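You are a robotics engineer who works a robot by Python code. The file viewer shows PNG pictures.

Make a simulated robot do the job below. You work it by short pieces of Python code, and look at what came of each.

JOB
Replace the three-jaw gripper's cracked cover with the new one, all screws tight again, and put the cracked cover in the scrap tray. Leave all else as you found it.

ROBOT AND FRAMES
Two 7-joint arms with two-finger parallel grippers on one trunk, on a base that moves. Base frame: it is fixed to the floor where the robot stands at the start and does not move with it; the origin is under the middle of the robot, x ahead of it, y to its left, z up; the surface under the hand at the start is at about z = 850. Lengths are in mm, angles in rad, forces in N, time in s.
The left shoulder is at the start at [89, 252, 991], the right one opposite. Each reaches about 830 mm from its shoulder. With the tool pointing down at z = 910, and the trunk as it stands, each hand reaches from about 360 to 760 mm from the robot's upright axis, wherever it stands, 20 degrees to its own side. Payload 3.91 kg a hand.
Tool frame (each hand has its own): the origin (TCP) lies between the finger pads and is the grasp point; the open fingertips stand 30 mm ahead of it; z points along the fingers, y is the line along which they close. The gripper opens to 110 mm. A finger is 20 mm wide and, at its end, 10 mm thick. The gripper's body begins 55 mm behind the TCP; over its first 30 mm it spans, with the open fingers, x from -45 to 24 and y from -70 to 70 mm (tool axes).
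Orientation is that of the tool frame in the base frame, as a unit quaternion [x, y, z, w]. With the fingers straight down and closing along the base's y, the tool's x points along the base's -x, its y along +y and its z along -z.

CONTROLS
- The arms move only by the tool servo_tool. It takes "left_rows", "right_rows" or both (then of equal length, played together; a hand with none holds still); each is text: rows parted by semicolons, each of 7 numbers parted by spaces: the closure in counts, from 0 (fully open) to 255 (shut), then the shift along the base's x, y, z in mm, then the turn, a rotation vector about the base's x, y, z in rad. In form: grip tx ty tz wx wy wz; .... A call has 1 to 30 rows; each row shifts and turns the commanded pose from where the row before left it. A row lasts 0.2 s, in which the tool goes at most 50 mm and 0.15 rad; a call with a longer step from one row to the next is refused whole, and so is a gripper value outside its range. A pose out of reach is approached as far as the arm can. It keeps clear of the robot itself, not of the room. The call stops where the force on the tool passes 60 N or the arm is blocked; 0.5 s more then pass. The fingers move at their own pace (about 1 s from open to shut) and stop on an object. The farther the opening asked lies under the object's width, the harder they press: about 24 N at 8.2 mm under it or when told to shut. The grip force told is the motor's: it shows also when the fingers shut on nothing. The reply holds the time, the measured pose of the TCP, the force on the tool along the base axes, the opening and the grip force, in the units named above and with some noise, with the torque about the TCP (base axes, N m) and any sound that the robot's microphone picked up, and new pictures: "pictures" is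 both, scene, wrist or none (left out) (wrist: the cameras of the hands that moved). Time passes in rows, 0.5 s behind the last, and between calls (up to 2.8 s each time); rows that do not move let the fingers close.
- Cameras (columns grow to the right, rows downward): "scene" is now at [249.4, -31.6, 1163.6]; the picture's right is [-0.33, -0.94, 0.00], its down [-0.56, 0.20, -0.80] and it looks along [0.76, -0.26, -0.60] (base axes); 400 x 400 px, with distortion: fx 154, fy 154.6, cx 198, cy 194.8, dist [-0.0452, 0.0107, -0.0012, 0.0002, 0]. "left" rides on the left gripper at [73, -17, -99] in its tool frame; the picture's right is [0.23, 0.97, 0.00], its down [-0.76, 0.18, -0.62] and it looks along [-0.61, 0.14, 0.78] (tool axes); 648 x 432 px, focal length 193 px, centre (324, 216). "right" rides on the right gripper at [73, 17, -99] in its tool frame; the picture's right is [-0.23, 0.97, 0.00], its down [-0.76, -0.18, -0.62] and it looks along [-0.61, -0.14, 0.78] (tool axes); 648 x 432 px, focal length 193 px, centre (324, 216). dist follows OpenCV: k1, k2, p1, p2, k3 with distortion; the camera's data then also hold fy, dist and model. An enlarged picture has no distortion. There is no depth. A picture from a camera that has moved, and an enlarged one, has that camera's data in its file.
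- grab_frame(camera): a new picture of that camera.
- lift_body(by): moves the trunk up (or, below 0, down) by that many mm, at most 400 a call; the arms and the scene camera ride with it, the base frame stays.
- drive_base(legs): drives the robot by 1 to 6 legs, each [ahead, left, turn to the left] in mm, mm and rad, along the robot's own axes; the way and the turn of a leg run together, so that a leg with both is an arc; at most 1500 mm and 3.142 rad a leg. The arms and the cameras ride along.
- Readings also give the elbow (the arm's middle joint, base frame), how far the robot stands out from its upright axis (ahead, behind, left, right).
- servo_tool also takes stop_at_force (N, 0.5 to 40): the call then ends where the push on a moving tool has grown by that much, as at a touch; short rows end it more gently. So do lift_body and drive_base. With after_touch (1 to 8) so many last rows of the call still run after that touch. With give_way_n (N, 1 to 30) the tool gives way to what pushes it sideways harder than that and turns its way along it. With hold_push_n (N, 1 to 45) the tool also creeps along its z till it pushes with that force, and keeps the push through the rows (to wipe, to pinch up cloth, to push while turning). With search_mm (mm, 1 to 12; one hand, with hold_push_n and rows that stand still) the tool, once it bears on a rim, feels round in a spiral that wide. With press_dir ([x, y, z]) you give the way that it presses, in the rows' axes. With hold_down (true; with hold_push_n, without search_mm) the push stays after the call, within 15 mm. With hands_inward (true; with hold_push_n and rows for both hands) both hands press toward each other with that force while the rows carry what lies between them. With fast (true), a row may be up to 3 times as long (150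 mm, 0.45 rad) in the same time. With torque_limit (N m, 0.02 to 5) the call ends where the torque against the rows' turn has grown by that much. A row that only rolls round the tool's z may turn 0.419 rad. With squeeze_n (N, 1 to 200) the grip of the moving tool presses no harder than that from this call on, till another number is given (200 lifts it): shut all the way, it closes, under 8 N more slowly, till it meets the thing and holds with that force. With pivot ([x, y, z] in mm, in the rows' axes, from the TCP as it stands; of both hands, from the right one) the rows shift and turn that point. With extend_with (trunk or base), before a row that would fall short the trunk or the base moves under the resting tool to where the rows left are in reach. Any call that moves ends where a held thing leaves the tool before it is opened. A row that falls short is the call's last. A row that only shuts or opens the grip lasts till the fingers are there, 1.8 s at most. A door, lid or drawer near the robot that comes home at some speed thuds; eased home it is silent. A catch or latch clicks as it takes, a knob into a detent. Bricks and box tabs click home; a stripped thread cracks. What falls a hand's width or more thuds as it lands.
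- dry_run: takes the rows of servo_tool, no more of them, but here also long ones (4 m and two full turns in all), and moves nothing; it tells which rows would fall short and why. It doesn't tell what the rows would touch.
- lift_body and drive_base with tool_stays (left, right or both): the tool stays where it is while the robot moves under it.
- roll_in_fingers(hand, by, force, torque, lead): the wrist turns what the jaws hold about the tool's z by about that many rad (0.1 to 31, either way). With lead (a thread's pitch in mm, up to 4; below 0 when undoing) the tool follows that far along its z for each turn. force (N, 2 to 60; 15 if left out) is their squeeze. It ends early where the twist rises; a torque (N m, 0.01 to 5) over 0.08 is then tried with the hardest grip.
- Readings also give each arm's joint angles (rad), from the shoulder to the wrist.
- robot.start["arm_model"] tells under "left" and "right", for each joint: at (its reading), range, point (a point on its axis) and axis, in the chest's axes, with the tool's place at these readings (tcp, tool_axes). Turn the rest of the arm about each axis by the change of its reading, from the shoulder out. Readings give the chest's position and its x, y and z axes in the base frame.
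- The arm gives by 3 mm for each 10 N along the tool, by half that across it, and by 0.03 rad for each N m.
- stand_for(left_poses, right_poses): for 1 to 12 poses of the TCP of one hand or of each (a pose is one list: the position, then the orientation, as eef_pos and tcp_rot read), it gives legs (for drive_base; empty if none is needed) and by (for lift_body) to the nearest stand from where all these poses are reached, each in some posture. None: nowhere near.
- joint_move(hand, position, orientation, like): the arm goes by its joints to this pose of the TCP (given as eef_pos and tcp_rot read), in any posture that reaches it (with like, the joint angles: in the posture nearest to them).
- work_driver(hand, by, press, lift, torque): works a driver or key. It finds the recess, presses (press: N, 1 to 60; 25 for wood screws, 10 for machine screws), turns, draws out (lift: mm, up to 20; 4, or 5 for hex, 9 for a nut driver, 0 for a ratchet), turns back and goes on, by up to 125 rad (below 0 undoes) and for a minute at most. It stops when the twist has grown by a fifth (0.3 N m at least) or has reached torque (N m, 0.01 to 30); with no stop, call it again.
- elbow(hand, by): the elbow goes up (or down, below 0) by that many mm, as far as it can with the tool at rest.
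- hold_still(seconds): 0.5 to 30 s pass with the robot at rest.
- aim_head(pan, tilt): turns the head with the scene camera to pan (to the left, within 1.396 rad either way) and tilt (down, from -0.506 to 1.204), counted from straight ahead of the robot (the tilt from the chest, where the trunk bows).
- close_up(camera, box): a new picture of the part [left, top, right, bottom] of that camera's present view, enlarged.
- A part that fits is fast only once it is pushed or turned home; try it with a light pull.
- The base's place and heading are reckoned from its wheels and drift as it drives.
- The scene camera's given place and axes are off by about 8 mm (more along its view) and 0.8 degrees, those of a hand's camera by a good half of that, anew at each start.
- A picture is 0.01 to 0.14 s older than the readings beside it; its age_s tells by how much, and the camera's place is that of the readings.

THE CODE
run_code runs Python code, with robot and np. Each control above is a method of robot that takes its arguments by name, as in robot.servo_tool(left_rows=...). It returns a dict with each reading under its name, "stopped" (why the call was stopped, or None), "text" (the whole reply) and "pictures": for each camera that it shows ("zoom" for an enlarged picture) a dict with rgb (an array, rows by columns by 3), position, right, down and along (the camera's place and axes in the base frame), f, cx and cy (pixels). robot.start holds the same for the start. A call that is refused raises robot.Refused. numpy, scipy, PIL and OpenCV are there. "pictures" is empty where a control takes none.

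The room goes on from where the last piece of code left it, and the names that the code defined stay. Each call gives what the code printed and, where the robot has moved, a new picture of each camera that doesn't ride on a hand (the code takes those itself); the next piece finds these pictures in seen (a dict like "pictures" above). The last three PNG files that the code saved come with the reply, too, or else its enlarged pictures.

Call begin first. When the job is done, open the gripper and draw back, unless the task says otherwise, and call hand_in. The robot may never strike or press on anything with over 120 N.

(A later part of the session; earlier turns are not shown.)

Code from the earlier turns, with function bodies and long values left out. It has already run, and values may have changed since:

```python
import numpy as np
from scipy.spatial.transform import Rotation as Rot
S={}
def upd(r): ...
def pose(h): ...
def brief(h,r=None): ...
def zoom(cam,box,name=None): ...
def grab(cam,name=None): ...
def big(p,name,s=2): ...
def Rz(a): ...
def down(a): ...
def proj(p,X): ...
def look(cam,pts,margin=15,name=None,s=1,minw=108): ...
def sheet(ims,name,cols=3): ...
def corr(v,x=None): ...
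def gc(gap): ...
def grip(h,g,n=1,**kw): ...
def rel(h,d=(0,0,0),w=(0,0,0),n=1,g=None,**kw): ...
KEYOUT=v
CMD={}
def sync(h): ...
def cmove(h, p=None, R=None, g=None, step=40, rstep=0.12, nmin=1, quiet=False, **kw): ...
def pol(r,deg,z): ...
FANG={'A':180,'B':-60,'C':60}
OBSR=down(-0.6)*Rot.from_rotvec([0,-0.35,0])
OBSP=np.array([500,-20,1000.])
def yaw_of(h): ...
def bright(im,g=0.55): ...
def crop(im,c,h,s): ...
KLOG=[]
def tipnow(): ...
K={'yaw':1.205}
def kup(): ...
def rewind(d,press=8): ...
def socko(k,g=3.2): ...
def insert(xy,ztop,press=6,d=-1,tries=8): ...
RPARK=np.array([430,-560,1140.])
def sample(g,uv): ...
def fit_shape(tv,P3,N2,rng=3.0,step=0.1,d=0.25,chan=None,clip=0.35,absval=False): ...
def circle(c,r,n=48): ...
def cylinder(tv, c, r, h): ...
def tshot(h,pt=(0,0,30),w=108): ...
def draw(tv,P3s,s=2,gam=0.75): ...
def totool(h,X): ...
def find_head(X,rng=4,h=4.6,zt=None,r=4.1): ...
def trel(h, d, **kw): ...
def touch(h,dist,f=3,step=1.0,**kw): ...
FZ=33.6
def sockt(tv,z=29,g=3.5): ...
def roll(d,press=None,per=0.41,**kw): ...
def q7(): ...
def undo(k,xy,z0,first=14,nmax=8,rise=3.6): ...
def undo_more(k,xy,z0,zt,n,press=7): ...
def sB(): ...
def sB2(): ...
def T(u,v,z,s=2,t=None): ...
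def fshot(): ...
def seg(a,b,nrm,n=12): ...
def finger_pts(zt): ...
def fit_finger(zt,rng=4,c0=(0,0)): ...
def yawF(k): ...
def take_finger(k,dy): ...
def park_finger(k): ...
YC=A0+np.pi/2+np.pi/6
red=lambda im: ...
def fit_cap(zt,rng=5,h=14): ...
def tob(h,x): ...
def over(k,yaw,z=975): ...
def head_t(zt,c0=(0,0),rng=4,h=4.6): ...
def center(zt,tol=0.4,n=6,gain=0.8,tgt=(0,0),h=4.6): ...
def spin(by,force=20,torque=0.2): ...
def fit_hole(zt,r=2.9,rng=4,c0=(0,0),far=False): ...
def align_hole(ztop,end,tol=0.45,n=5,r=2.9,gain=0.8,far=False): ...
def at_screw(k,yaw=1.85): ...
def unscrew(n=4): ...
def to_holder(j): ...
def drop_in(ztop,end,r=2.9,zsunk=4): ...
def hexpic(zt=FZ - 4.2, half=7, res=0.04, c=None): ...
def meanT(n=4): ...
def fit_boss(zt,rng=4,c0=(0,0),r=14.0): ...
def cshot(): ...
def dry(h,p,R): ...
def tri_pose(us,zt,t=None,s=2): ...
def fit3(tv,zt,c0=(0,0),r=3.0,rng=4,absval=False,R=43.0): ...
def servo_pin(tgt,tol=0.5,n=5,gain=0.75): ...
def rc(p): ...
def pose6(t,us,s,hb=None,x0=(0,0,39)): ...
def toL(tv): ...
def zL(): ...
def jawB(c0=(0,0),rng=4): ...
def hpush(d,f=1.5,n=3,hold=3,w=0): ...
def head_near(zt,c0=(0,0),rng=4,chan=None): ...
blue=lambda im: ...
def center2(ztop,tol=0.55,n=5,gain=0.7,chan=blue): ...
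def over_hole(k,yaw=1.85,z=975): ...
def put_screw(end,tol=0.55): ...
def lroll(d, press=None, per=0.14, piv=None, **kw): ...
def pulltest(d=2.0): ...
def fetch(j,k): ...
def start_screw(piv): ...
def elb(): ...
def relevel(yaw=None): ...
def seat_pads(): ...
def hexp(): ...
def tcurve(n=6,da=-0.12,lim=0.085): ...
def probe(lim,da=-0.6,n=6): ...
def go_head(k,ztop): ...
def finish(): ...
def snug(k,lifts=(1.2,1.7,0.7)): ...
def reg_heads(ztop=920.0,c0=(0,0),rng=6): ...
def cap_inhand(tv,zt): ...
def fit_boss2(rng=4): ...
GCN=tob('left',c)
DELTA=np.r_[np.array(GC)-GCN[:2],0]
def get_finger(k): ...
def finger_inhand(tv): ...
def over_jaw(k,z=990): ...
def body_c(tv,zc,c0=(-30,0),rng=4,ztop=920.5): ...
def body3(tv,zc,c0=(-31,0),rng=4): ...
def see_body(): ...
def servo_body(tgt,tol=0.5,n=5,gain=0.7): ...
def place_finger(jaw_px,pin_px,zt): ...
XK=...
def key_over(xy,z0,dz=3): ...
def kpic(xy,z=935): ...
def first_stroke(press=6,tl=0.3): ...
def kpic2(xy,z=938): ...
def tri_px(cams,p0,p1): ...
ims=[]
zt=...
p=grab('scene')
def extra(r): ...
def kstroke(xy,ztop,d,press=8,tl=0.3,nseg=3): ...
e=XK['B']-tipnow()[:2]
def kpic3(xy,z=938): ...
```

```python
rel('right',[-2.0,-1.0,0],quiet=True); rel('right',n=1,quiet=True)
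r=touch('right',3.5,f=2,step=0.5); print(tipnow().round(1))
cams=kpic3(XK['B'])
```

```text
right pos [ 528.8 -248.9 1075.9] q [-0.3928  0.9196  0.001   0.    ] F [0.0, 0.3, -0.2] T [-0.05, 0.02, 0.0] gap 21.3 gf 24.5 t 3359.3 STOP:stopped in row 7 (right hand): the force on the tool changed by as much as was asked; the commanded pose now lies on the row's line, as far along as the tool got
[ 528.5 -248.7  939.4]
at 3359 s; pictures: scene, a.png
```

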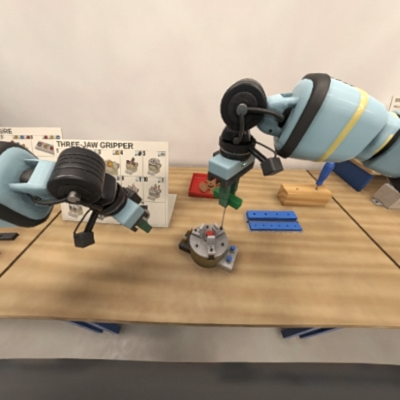

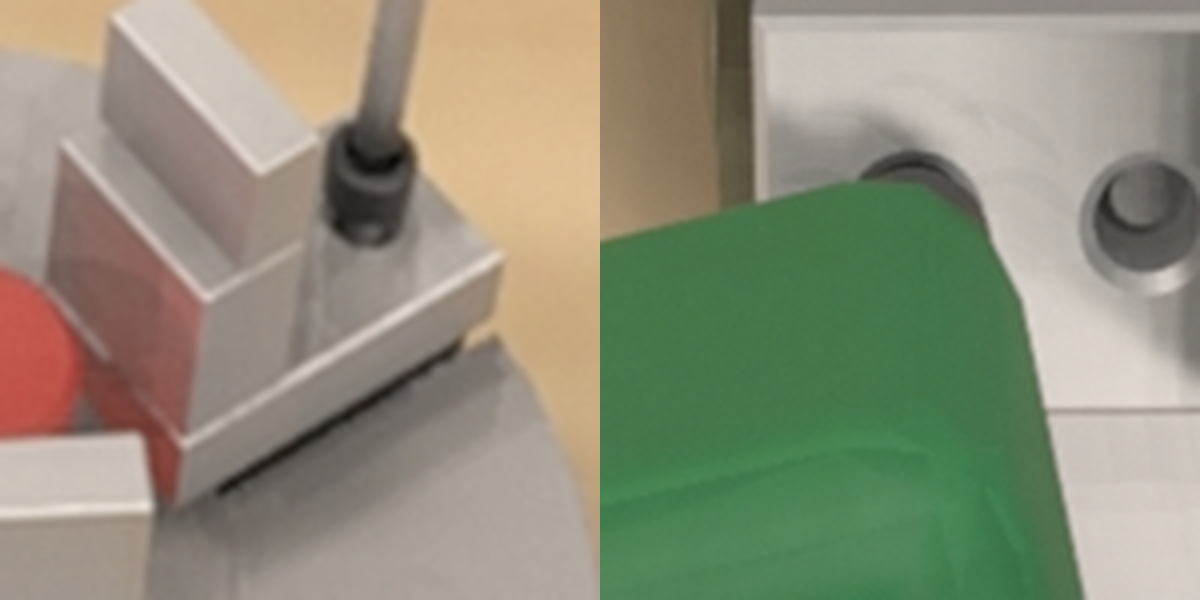

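```python
XK['B']=tipnow()[:2]+[-1.2,0.5]
rel('right',[-1.0,0.4,0.5],quiet=True)
n=insert(XK['B'],938.8,press=5,tries=8); print(n,tipnow().round(1),S['right_wrist_force'])
def spic(xy,z=935):
    X=np.r_[xy,z]; a=look('scene',np.array([X,X+[0,0,12]]),margin=8); return crop(bright(a['rgb'],0.8),proj(a,X)[0],50,4)
ims=[spic(XK['B'])]
if n:
    t=first_stroke(); XK['B']=t[:2]; ims.append(spic(XK['B'])); zt=937.8
    for s in range(2):
        z,r,m=kstroke(XK['B'],zt,-1,press=7); zt-=0.7; ims.append(spic(XK['B']))
        if r['stopped']: break
sheet(ims,'a.png',4)
```

```text
1 [ 527.1 -247.8  934.8] [-0.3, 0.2, 2.9]
   [ 526.8 -245.8  934.5] [0.2 1.5 3.9] [ 0.2  -0.09  0.01] None
   [ 527.7 -246.8  934.3] [1.4 0.3 6.5] [ 0.04 -0.11  0.  ] None
   [ 528.1 -248.5  935.1] [ 2.  -1.1  6.4] [-0.08 -0.21  0.03] None
tries 2 turn -5.3 z [934.9 933.9 933.2] xy [ 528.9 -246.3] Tz [ 0.03  0.04 -0.03] chest 1151.0 t 3382.2
tries 1 turn -5.3 z [934.5 934.3 933.1] xy [ 528.8 -245.7] Tz [ 0.03 -0.01  0.01] chest 1147.1 t 3396.2
at 3396 s; pictures: scene, a.png
```

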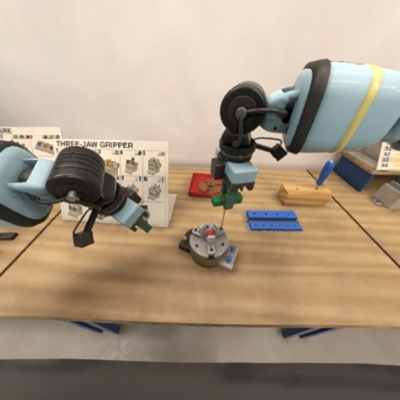

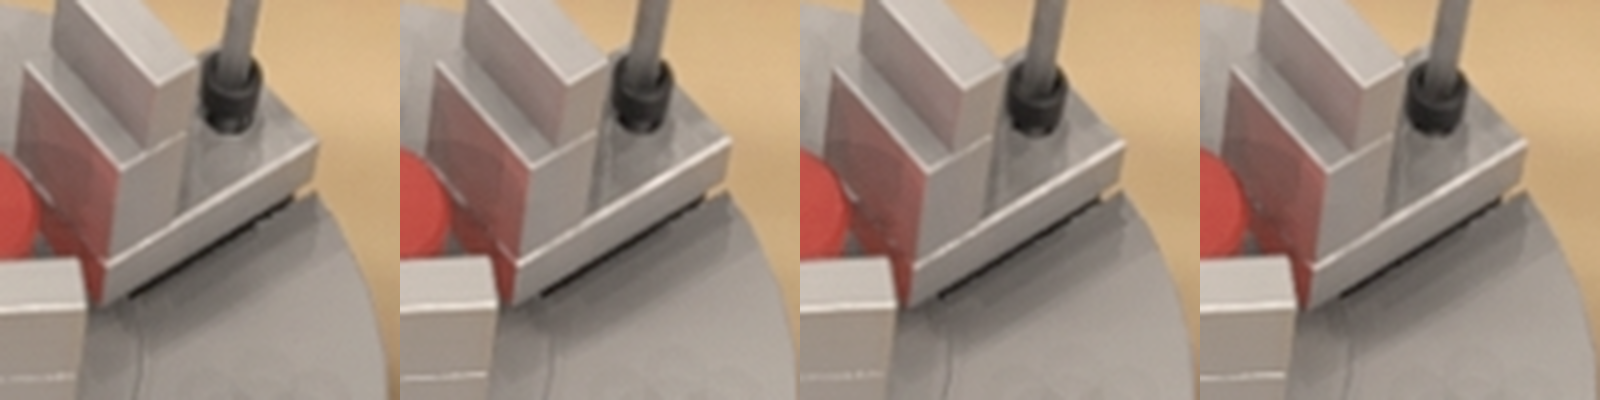

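```python
ims=[]; XK['B']=np.array([528.3,-246.5]); zt=936.3
for s,pr in enumerate((7,8,12,12,22)):
    z,r,m=kstroke(XK['B'],zt,-1,press=pr); zt=max(934.7,zt-0.7); ims.append(spic(XK['B']))
    if r['stopped'] or 'heard' in r: print(r['stopped'],r.get('heard')); break
sheet(ims,'a.png',3)
```

```text
tries 2 turn -5.3 z [933.3 932.3 933.3] xy [ 528.8 -246.3] Tz [0.01 0.01 0.03] chest 1147.3 t 3412.6
tries 5 turn -5.3 z [932.5 932.2 933.2] xy [ 528.8 -246.2] Tz [0.03 0.01 0.  ] chest 1148.4 t 3433.4
tries 5 turn -5.3 z [932.6 930.8 932.5] xy [ 528.7 -246. ] Tz [0.02 0.01 0.04] chest 1145.3 t 3454.0
tries 1 turn -5.3 z [931.2 932.3 932.3] xy [ 528.9 -246.5] Tz [0.02 0.04 0.09] chest 1145.6 t 3468.9
tries 0 turn -5.3 z [935.1 933.9 934.7] xy [ 532.3 -244.7] Tz [-0.01  0.02  0.  ] chest 1151.3 t 3494.2
at 3494 s; pictures: scene, a.png
```

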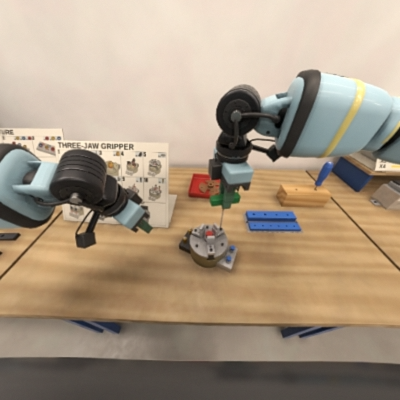

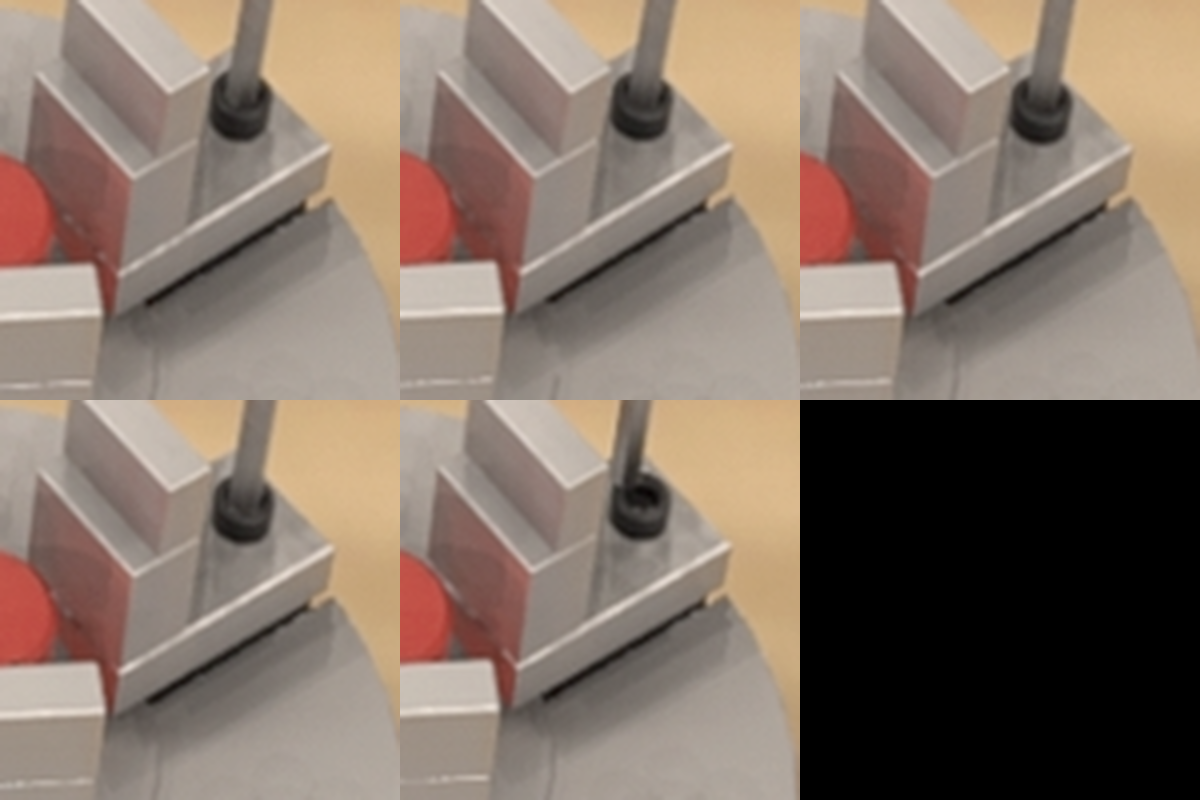

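```python
def kfinal(xy,ztop,press=22):
    f=max(0,S['right_wrist_force'][2])
    rel('right',[0,0,f*0.3+6.0],n=2,quiet=True); rel('right',[0,0,10],n=2,quiet=True)
    r=roll(q7()+2.7,per=0.3,stop_at_force=12)
    t=tipnow(); rel('right',[(xy[0]-t[0])*0.7,(xy[1]-t[1])*0.7,ztop+2.5-t[2]],n=4,stop_at_force=5,quiet=True)
    for a in range(4):
        n=insert(xy,ztop,press=5,tries=4)
        if n: break
        roll(-0.3,stop_at_force=8)
    print('insert',a,n,tipnow().round(1))
    if not n: return False
    rel('right',n=3,hold_push_n=press,quiet=True); tot=q7()-2.7
    for i in range(3):
        r=roll(tot/3,press=press,torque_limit=0.3,per=0.33); print('  ',tipnow().round(1),KLOG[-1][2],KLOG[-1][3],r['stopped'])
        if r['stopped']: break
    return True
ok=kfinal(np.array([528.4,-246.6]),934.8); im=spic(XK['B'])
rel('right',[0,0,max(0,S['right_wrist_force'][2])*0.3+2],n=3,quiet=True); kup()
sheet([im,spic(XK['B'])],'a.png',2)
```

```text
insert 1 1 [ 528.8 -246.2  931.7]
   [ 528.8 -247.1  932.1] [-0.3 -0.7 20.1] [-0.14  0.08  0.09] None
   [ 529.4 -247.3  930.4] [ 0.1 -1.5 22.3] [-0.16 -0.02  0.07] None
   [ 528.8 -246.3  931. ] [-0.7 -3.4 21.9] [-0.35 -0.02  0.05] None
at 3519 s; pictures: scene, a.png
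```

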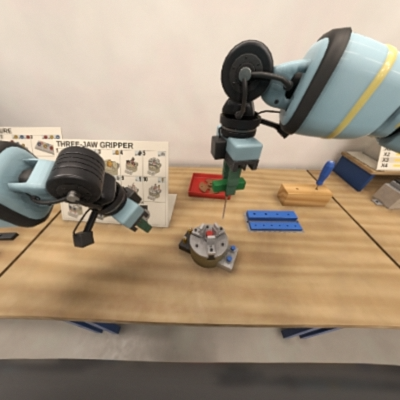

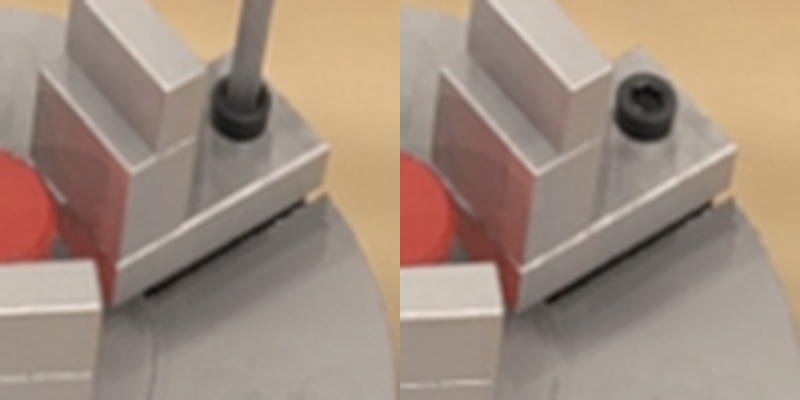

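```python
sync('right'); P=CMD['right'][0].copy(); P[2]=1140; cmove('right',P,quiet=True)
print(K['yaw'],yaw_of('right'))
y0=K['yaw']
for y in np.linspace(y0,-0.6,4)[1:]: cmove('right',P,down(y),quiet=True)
K['yaw']=-0.6; cmove('right',RPARK,down(-0.6),step=25); print(S['right_joint angles'])
def fcheck(k,n=2):
    yf=yawF(k); X=pol(45.4,FANG[k],1030)-DELTA
    sync('left'); P=CMD['left'][0].copy(); P[2]=max(P[2],1030); cmove('left',P,quiet=True,g=gc(17),step=20)
    y=(yaw_of('left')+1.2)%(2*np.pi)-1.2
    if abs(y-yf)>2.2: cmove('left',(P+X)/2,down((y+yf)/2),quiet=True,step=25)
    cmove('left',X,down(yf),step=25,quiet=True); X[2]=1003; cmove('left',X,step=12,quiet=True); rel('left',n=1,quiet=True)
    c,im=center2(935,tol=1.0,n=3,chan=None)
    r=touch('left',pose('left')[0][2]-968,f=2.5,step=2,quiet=True); rel('left',n=1,quiet=True)
    if r['stopped']: print('early touch',pose('left')[0]); return [im]
    c,im=center2(935,tol=0.9,n=3,chan=None)
    trel('left',[2,0,0],quiet=True)
    r=touch('left',8,f=2,step=0.5,quiet=True); print('touch at',pose('left')[0][2]); rel('left',[0,0,0.8],quiet=True); rel('left',n=1,quiet=True)
    ims=[]
    def piv():
        c,s,tv,P=head_near(FZ-4.0,c0=(-2,0)); pv=pose('left')[1].apply([c[0],c[1],0]); return c,[float(pv[0]),float(pv[1]),0.]
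    for i in range(n):
        c,pv=piv(); rel('left',w=[0,0,0.45 if i==0 else 0.9],n=8,pivot=pv,quiet=True,stop_at_force=5); rel('left',n=1,quiet=True)
        c,pv=piv()
        if abs(c[1])>0.6: trel('left',[0,c[1]*0.7,0],quiet=True); rel('left',n=1,quiet=True); c,pv=piv()
        if i==0: ims.append(hexpic(zt=FZ-4.0,c=c))
        grip('left',255,3,squeeze_n=24,quiet=True); g=[S['left_finger_gap']]; Ts=[]
        for j in range(3):
            pv=pose('left')[1].apply([c[0],0,0]); r=rel('left',w=[0,0,-0.3],n=3,pivot=[float(pv[0]),float(pv[1]),0.],torque_limit=0.13,quiet=True); g.append(S['left_finger_gap']); Ts.append(S['left_ft_torque'][2])
            if r['stopped'] or 'heard' in r: print('  stop',r.get('heard')); break
        print(k,'head',c.round(1),'gaps',g,'Tz',Ts,'F',S['left_wrist_force'],'yaw off %.2f'%((yaw_of('left')-yf+np.pi)%(2*np.pi)-np.pi))
        grip('left',gc(16),3,quiet=True); c,pv=piv(); ims.append(hexpic(zt=FZ-4.0,c=c))
        dy=(yf-0.45-yaw_of('left')+np.pi)%(2*np.pi)-np.pi
        if abs(dy)>0.05: rel('left',w=[0,0,dy],n=6,pivot=pv,quiet=True,stop_at_force=5)
    c,pv=piv(); rel('left',w=[0,0,0.45],n=5,pivot=pv,quiet=True,stop_at_force=5)
    rel('left',[0,0,45],n=9,quiet=True,stop_at_force=5)
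    return ims
sync('left'); cmove('left',OBSP+np.array([0,0,35]),OBSR,quiet=True); cmove('left',[500,-60,1035],down(0.6),quiet=True)
sheet(fcheck('B'),'a.png',3)
```

```text
-4.538298145577404 1.7464704912414064
right pos [ 430.9 -560.2 1144.3] q [ 0.2961  0.9552 -0.001   0.001 ] F [-0.9, -0.9, -0.5] T [0.01, -0.01, -0.03] gap 21.1 gf 24.1 t 3530.4 
[2.501, 1.258, -1.482, 1.986, -1.204, 1.99, -1.742]
  head [-0.15  3.7 ] 0.329 67.4
  head [-0.5   0.85] 0.335 68.5
  head [-0.3  -0.15] 0.338 32.9
touch at 963.3
B head [-1.4  0.1] gaps [6.7, 6.8, 6.4, 6.5] Tz [0.04, 0.01, 0.07] F [3.1, -0.1, -0.5] yaw off -0.45
B head [-1.3  0.3] gaps [6.9, 7.2, 6.4, 6.4] Tz [-0.01, -0.06, 0.11] F [2.9, 0.8, 0.0] yaw off -0.45
at 3567 s; pictures: scene, a.png
```

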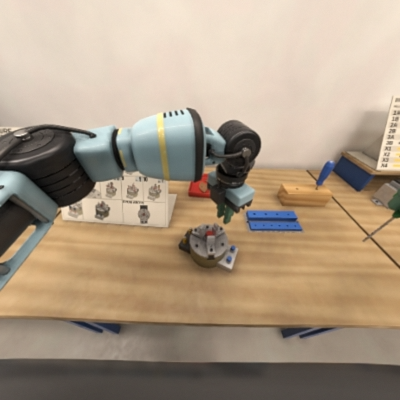

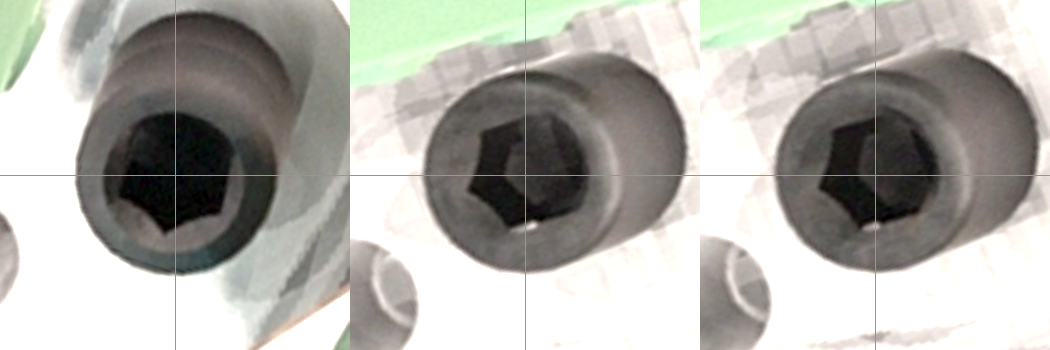

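```python
sheet(fcheck('A'),'a.png',3)
sheet(fcheck('C'),'b.png',3)
```

```text
head [-1.1 -1.7] 0.325 67.6
  head [-0.25 -0.9 ] 0.323 66.3
  head [-1.25  0.85] 0.342 35.0
  head [ 0.25 -0.1 ] 0.339 34.6
touch at 963.4
A head [-2.1  0.1] gaps [7.4, 7.5, 7.4, 6.8] Tz [0.06, 0.0, 0.04] F [-0.6, -3.0, 0.1] yaw off -0.46
A head [-3.3  0.2] gaps [7.0, 7.4, 7.4, 6.9] Tz [0.07, 0.02, 0.07] F [-0.1, -1.5, 0.7] yaw off -0.46
  head [-2.8  -1.55] 0.346 69.6
  head [-0.45  0.05] 0.346 69.4
  head [-0.1   0.45] 0.339 30.7
touch at 963.0
C head [-3.1  0.2] gaps [7.0, 7.0, 6.7, 6.8] Tz [0.06, 0.04, 0.06] F [-0.9, 0.2, 3.5] yaw off -0.44
  stop None
C head [-4.2 -0.5] gaps [7.1, 7.1] Tz [0.09] F [-1.8, 0.6, 0.7] yaw off -0.64
at 3640 s; hardest force stop 73 N; pictures: scene, a.png, b.png
```

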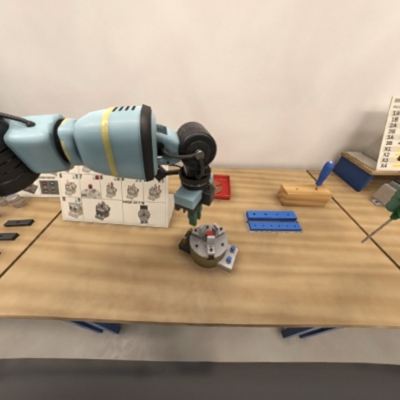

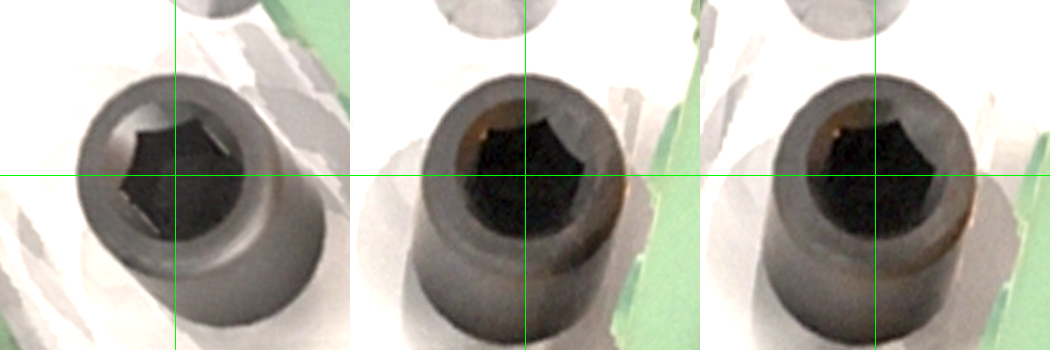

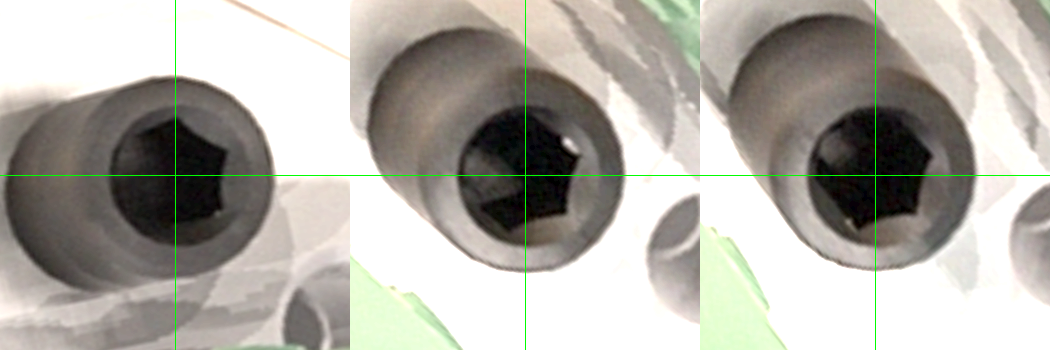

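```python
print({k:S[k] for k in S if k.startswith(('chest p','trunk','robot','left_eef','left_elbow','left_joint','stops'))})
sync('left'); P=CMD['left'][0].copy(); P[2]=1040; cmove('left',P,quiet=True,step=15)
cmove('left',[GCN[0],GCN[1],1040],down(3.2),quiet=True,step=20,rstep=0.1); cmove('left',[GCN[0],GCN[1],1040],down(YC),g=gc(90),quiet=True,rstep=0.1)
trel('left',[-25,0,0]); 
tv=tshot('left',(25,0,110),w=162); big(tv,'a.png',2)
sync('left'); cmove('left',OBSP+np.array([0,0,40]),OBSR,step=25,g=gc(30),quiet=True); cmove('left',OBSP,OBSR); rel('left',n=2,quiet=True)
v=look('left',np.array([pol(52,a,z) for a in (60,180,-60) for z in (915,945)]+[pol(0,0,965)])-DELTA,4,'b.png',2)
z=look('scene',np.array([pol(58,a,915) for a in range(0,360,45)]+[pol(0,0,965)])-DELTA,3,'c.png',3)
```

```text
{'left_eef_pos': [525.1, -168.0, 1007.6], 'left_joint angles': [2.309, 0.255, -1.737, 1.641, -1.307, 1.461, 2.477], 'left_elbow': [434.9, 125.6, 1224.4], 'trunk travel left (down, up)': [-403.0, 111.0], 'robot x, y, heading': [47.3, -176.6, -0.014], 'chest position': [92.7, -177.9, 1147.7], 'stops so far': '2, the hardest at 75 N'}
left pos [ 489.1 -188.8 1038.7] q [ 0.8815 -0.4722  0.     -0.003 ] F [0.6, -0.5, 0.5] T [0.02, 0.02, 0.01] gap 90.2 gf 0.0 t 3646.8 
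left pos [ 502.2  -19.  1001.9] q [ 0.2901  0.9412 -0.049   0.166 ] F [-0.9, 0.6, -0.8] T [0.01, 0.0, 0.0] gap 30.8 gf 0.1 t 3652.7
at 3653 s; pictures: scene, a.png, b.png, c.png
```

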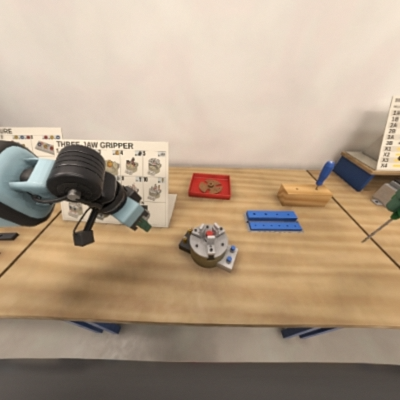

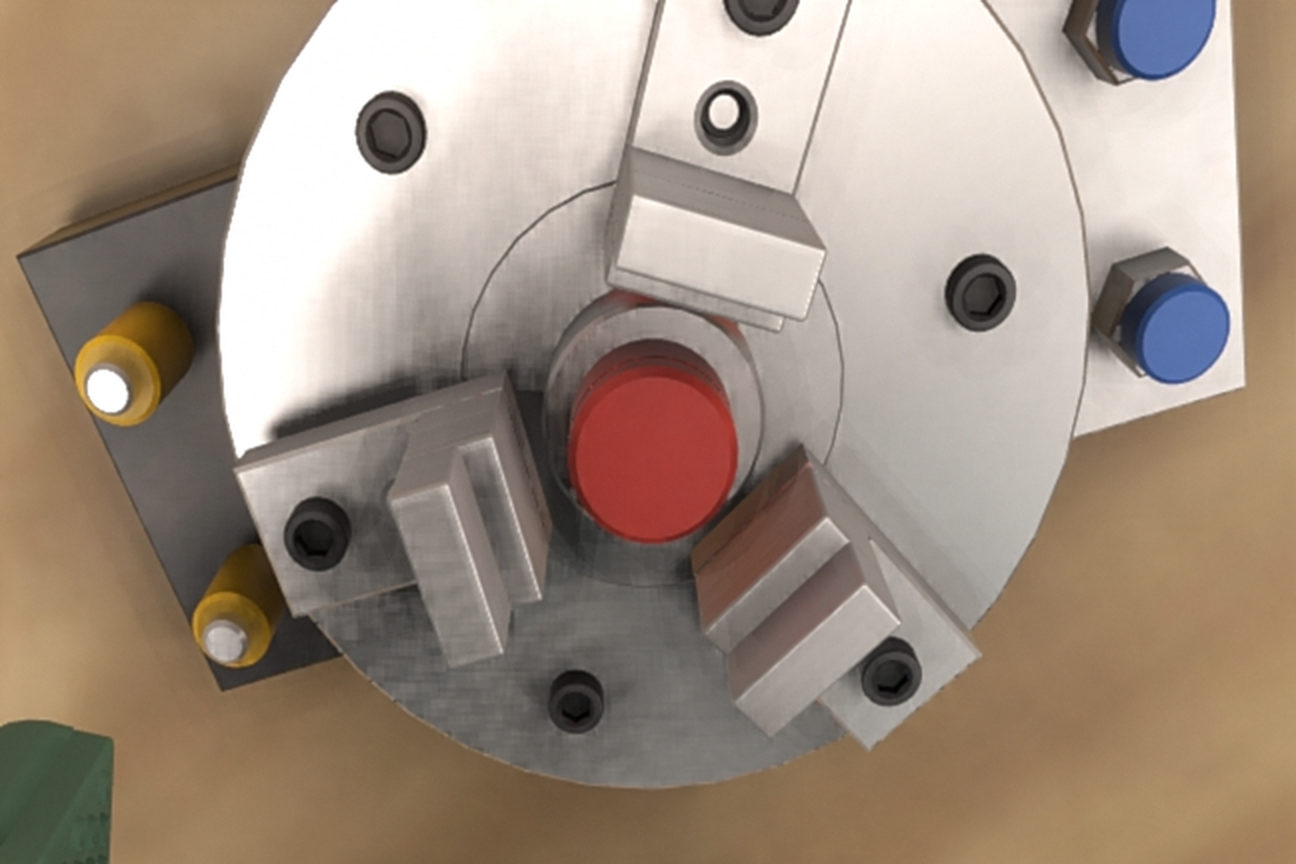

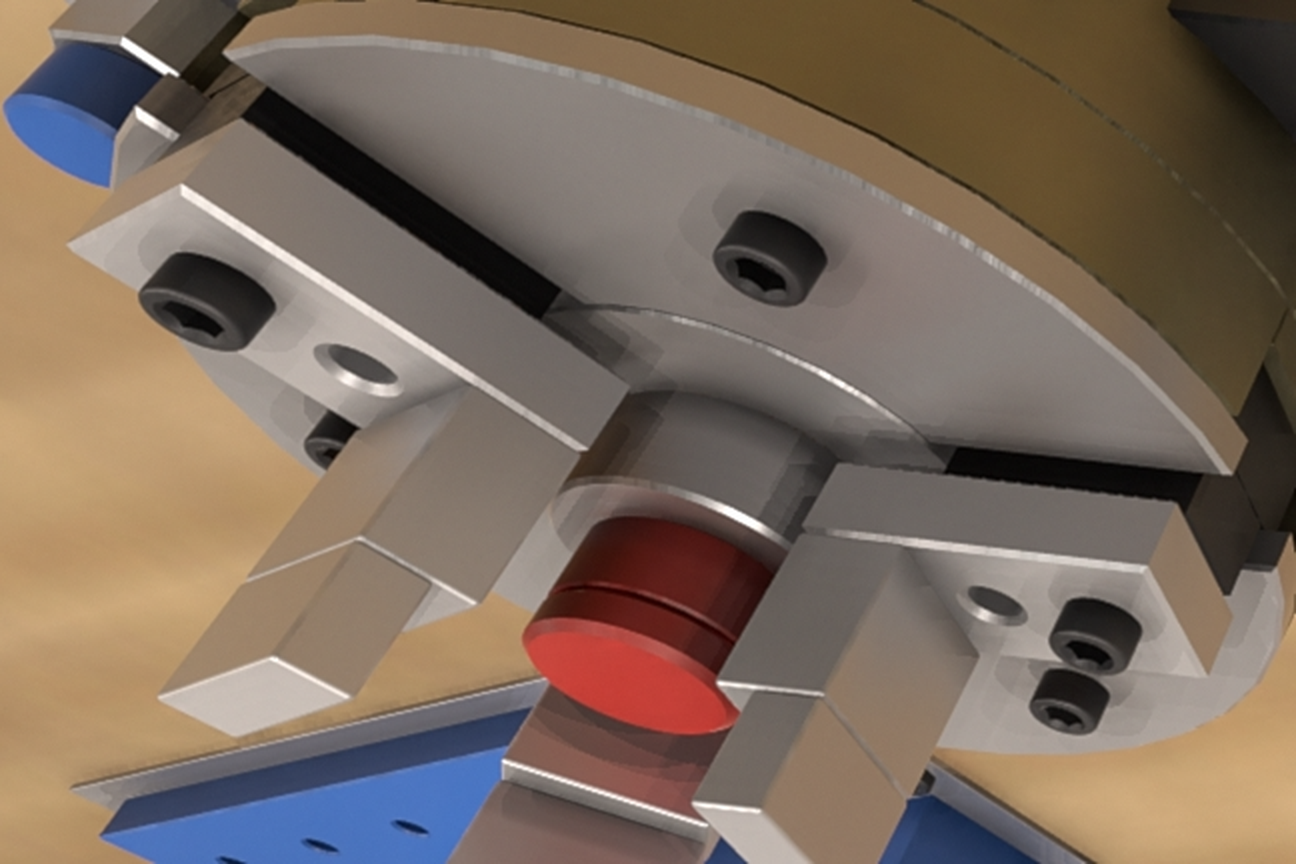

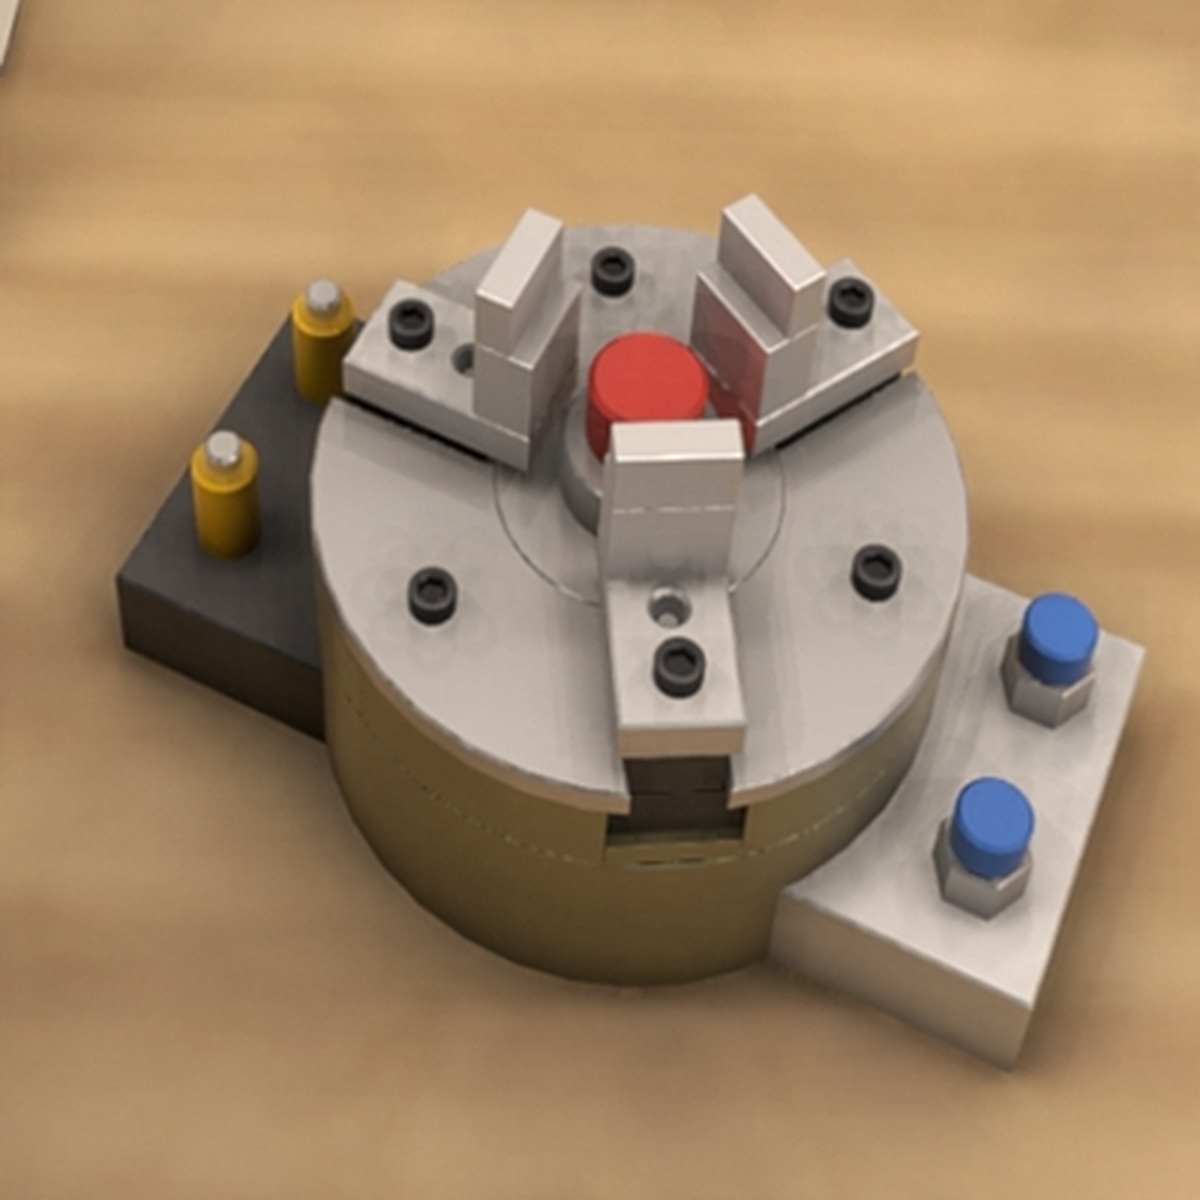

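```python
cmove('left',OBSP+np.array([0,0,40]),OBSR,quiet=True)
cmove('left',[GCN[0],GCN[1],1030],down(YC),g=gc(100),step=25,quiet=True); trel('left',[-55,10,0],quiet=True); rel('left',n=2,quiet=True); brief('left')
ims=[]
for k,X in [('a',pol(43,0,921)),('b',pol(43,120,921)),('c',pol(43,-120,921)),('A',pol(45.4,180,936)),('B',pol(45.4,-60,936)),('C',pol(45.4,60,936))]:
    t=totool('left',X-DELTA); tvv=tshot('left',t); P,N=cylinder(tvv,t,4.1,4.6); d,s=fit_shape(tvv,P,N,5)
    ims.append(hexpic(zt=t[2],c=t[:2]+d))
sheet(ims,'a.png',3)
sync('left'); cmove('left',[400,130,1060],down(1.0),g=gc(30),step=25)
z=look('scene',np.array([[610,-70,850],[610,185,850],[690,-70,1060],[690,185,1060]]),2,'b.png',3)
```

```text
left pos [ 466.9 -166.9 1033.5] q [ 0.8825 -0.4703 -0.001   0.001 ] F [0.7, 0.1, -0.2] T [-0.01, -0.01, -0.04] gap 100.0 gf 0.1 t 3661.0 
left pos [ 400.   129.7 1058.9] q [-0.4821  0.8761 -0.001   0.001 ] F [-0.6, 0.7, -0.5] T [0.02, -0.01, -0.05] gap 29.8 gf 0.0 t 3664.1
at 3664 s; pictures: scene, a.png, b.png
```

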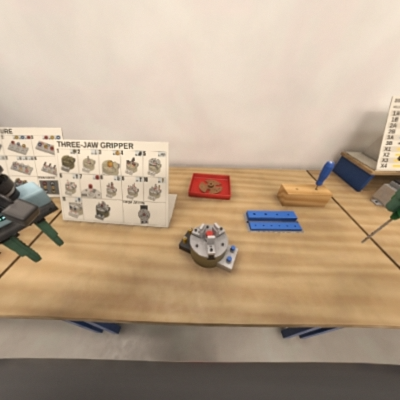

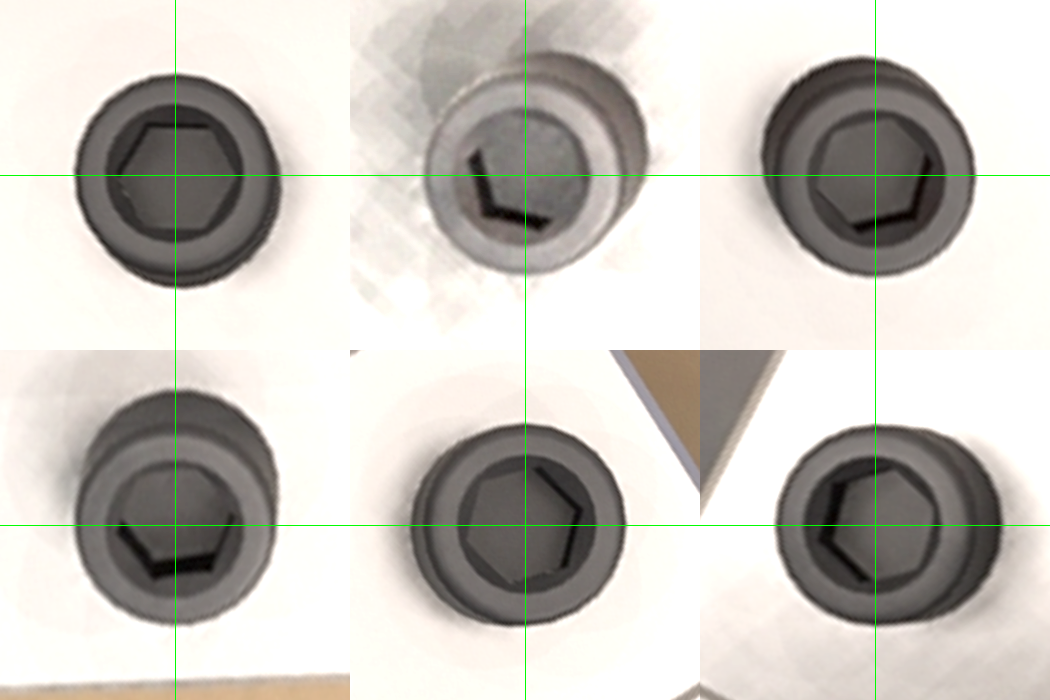

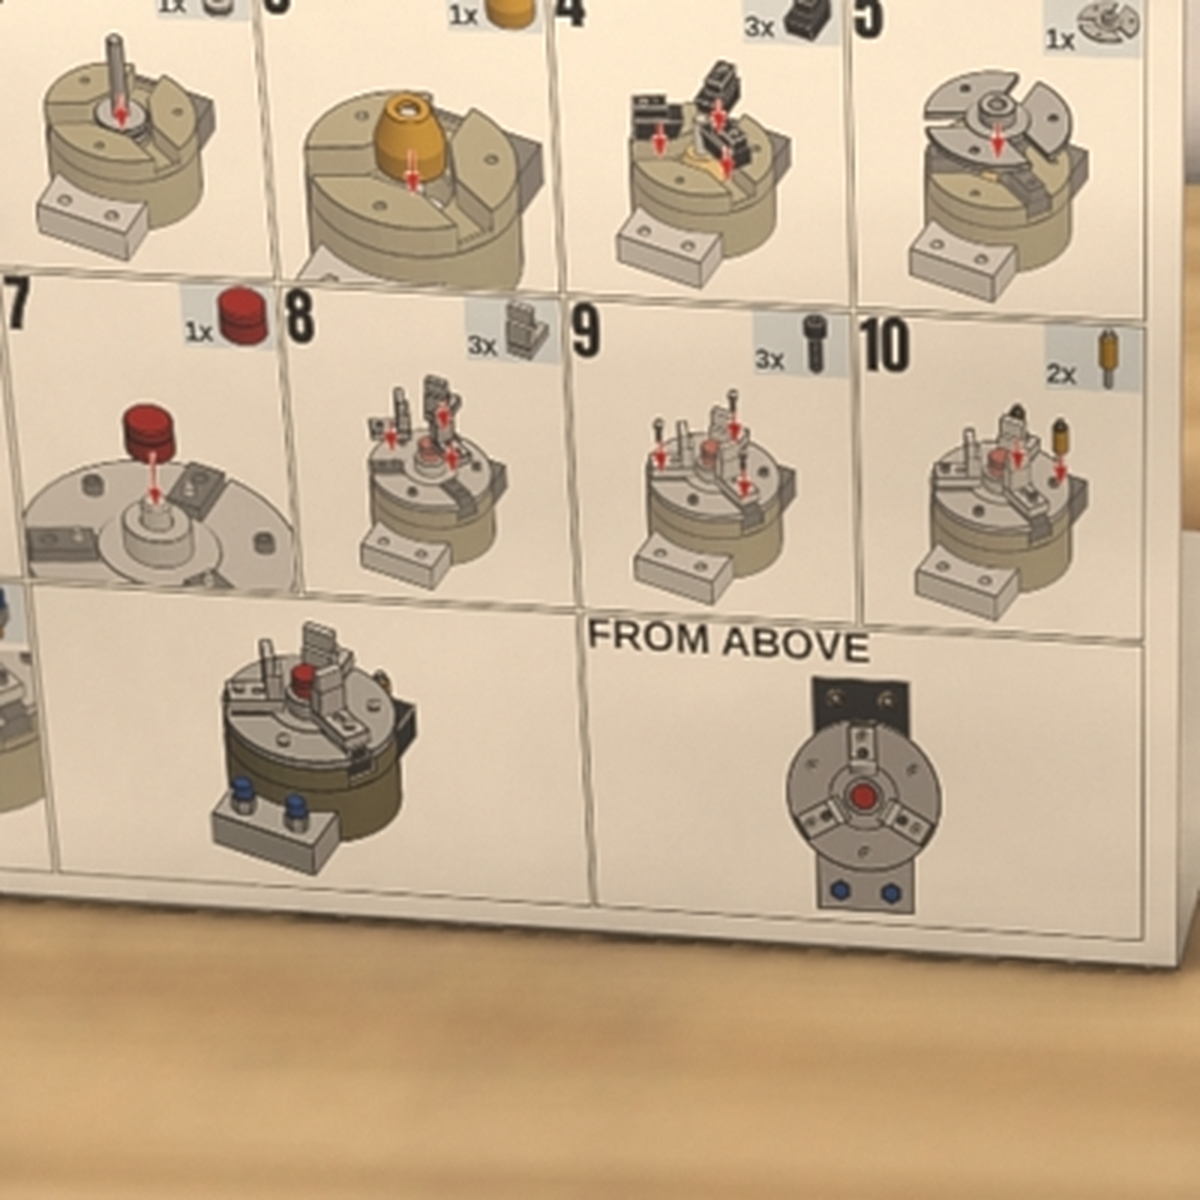

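```python
def show(o,d=0):
    if isinstance(o,dict): return {k:show(v) for k,v in o.items() if k!='rgb'}
    if isinstance(o,(list,tuple)): return [show(v) for v in o]
    if isinstance(o,Rot): return o.as_quat().round(3)
    if isinstance(o,np.ndarray) and o.size>20: return o.shape
    return o
for n in('KEYGRAB','KEYOUT','KEYOUTPOSE'): print(n,str(show(globals()[n]))[:600])
x,y,h=S['robot x, y, heading']; d=Rz(-h).apply([113-x,-474-y,0])
r=upd(robot.drive_base(legs=[[float(d[0]),float(d[1]),0],[0,0,float(0.25-h)]])); print(r['stopped'],S['robot x, y, heading'],extra(r))
sync('left'); sync('right'); brief('left'); brief('right'); print(S['left_elbow'],S['right_elbow'])
z=look('scene',np.array([[720,-560,850],[780,-760,850],[745,-690,1050]]),6,'a.png',3)
```

```text
KEYGRAB {'pose': [array([ 748.6, -603.3,  988.6]), array([ 0.013,  1.   , -0.003,  0.   ])], 'view': {'position': array([ 674.1, -584.8, 1090. ]), 'right': array([ 0.2522,  0.9676, -0.007 ]), 'down': array([ 0.7574, -0.1929,  0.6239]), 'along': array([ 0.6023, -0.1627, -0.7815]), 'f': 707.1, 'cx': 278.2, 'cy': 219.7, 'age_s': 0.128, 'cam': 'right'}, 'full': {'position': array([ 674.1, -584.8, 1090. ]), 'right': array([ 0.2522,  0.9676, -0.007 ]), 'down': array([ 0.7574, -0.1929,  0.6239]), 'along': array([ 0.6023, -0.1627, -0.7815]), 'f': 193.1, 'cx': 324.0, 'cy': 216.0, 'age_s': 0.128}}
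KEYOUT {'position': array([ 674.6, -586.4, 1180.5]), 'right': array([ 0.2545,  0.9671, -0.0064]), 'down': array([ 0.7567, -0.195 ,  0.624 ]), 'along': array([ 0.6021, -0.1636, -0.7814]), 'f': 1158.8, 'cx': 318.0, 'cy': 624.0, 'age_s': 0.116, 'cam': 'right'}
KEYOUTPOSE [array([ 747.1, -606.3, 1079.8]), array([ 0.014,  1.   , -0.002,  0.   ])]
None [113.9, -475.8, 0.234] {}
left pos [ 379.6  -89.9 1057.8] q [-0.5844  0.8115  0.      0.001 ] F [-0.3, -0.1, 0.1] T [0.03, -0.01, -0.02] gap 29.8 gf 0.0 t 3668.2 
right pos [ 580.8 -751.4 1141. ] q [0.174  0.9848 0.     0.001 ] F [0.3, -0.5, -0.4] T [0.01, 0.04, 0.01] gap 21.1 gf 24.2 t 3668.2 
[167.8, 113.7, 1154.6] [421.6, -976.2, 1192.2]
at 3668 s; pictures: scene, a.png
```

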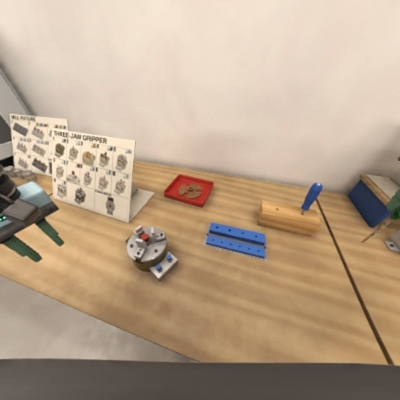

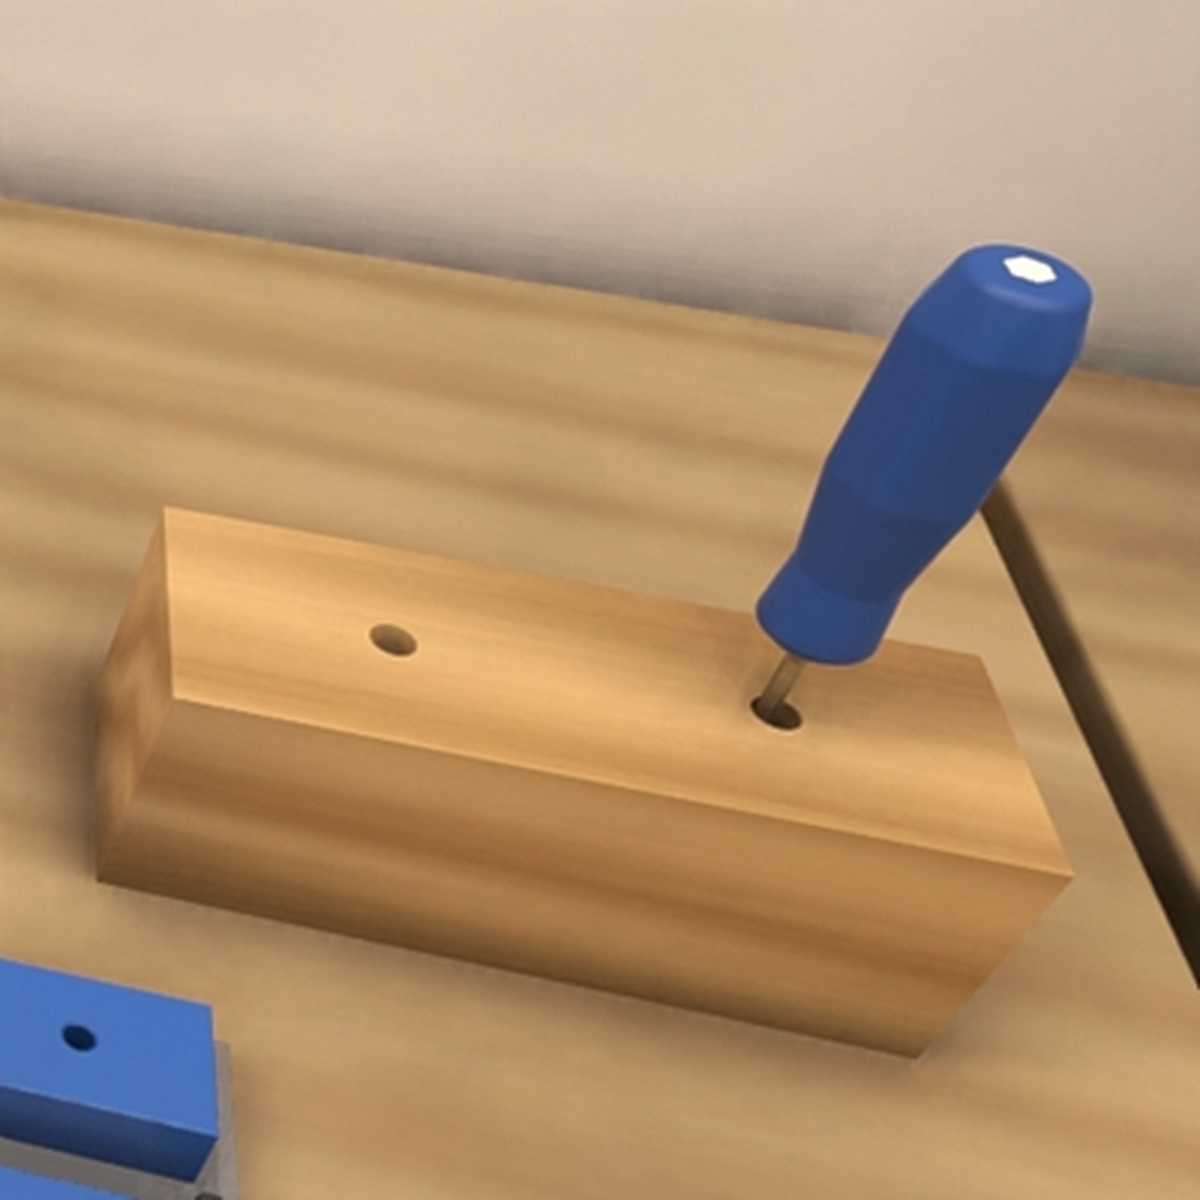

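```python
YK=-0.028
cmove('right',[620,-610,1140],down(YK),step=25,quiet=True); cmove('right',[745,-600,1120],step=20,quiet=True); print(S['right_elbow'])
cmove('right',[747.1,-604,1080],step=10); rel('right',n=2,quiet=True); brief('right')
s=KEYOUT['f']/193.13; l=324-KEYOUT['cx']/s; t=216-KEYOUT['cy']/s; print(l,t)
v=zoom('right',[round(l),round(t),round(l)+108,round(t)+72]); v['cam']='right'
sheet([KEYOUT['rgb'],v['rgb']],'a.png',2)
z=look('scene',np.array([[745,-606,915],[745,-606,960]]),10,'b.png',2)
```

```text
[534.5, -812.1, 1231.5]
right pos [ 746.2 -604.3 1079.4] q [0.014  0.9999 0.     0.002 ] F [0.2, -0.1, -0.7] T [0.01, -0.02, -0.04] gap 21.1 gf 23.3 t 3672.9 
right pos [ 746.2 -604.3 1079.2] q [0.014  0.9999 0.     0.002 ] F [-0.2, -0.4, -1.6] T [-0.01, -0.04, 0.0] gap 21.1 gf 24.0 t 3673.4 
271.00091473938556 112.00179496030376
at 3673 s; pictures: scene, a.png, b.png
```

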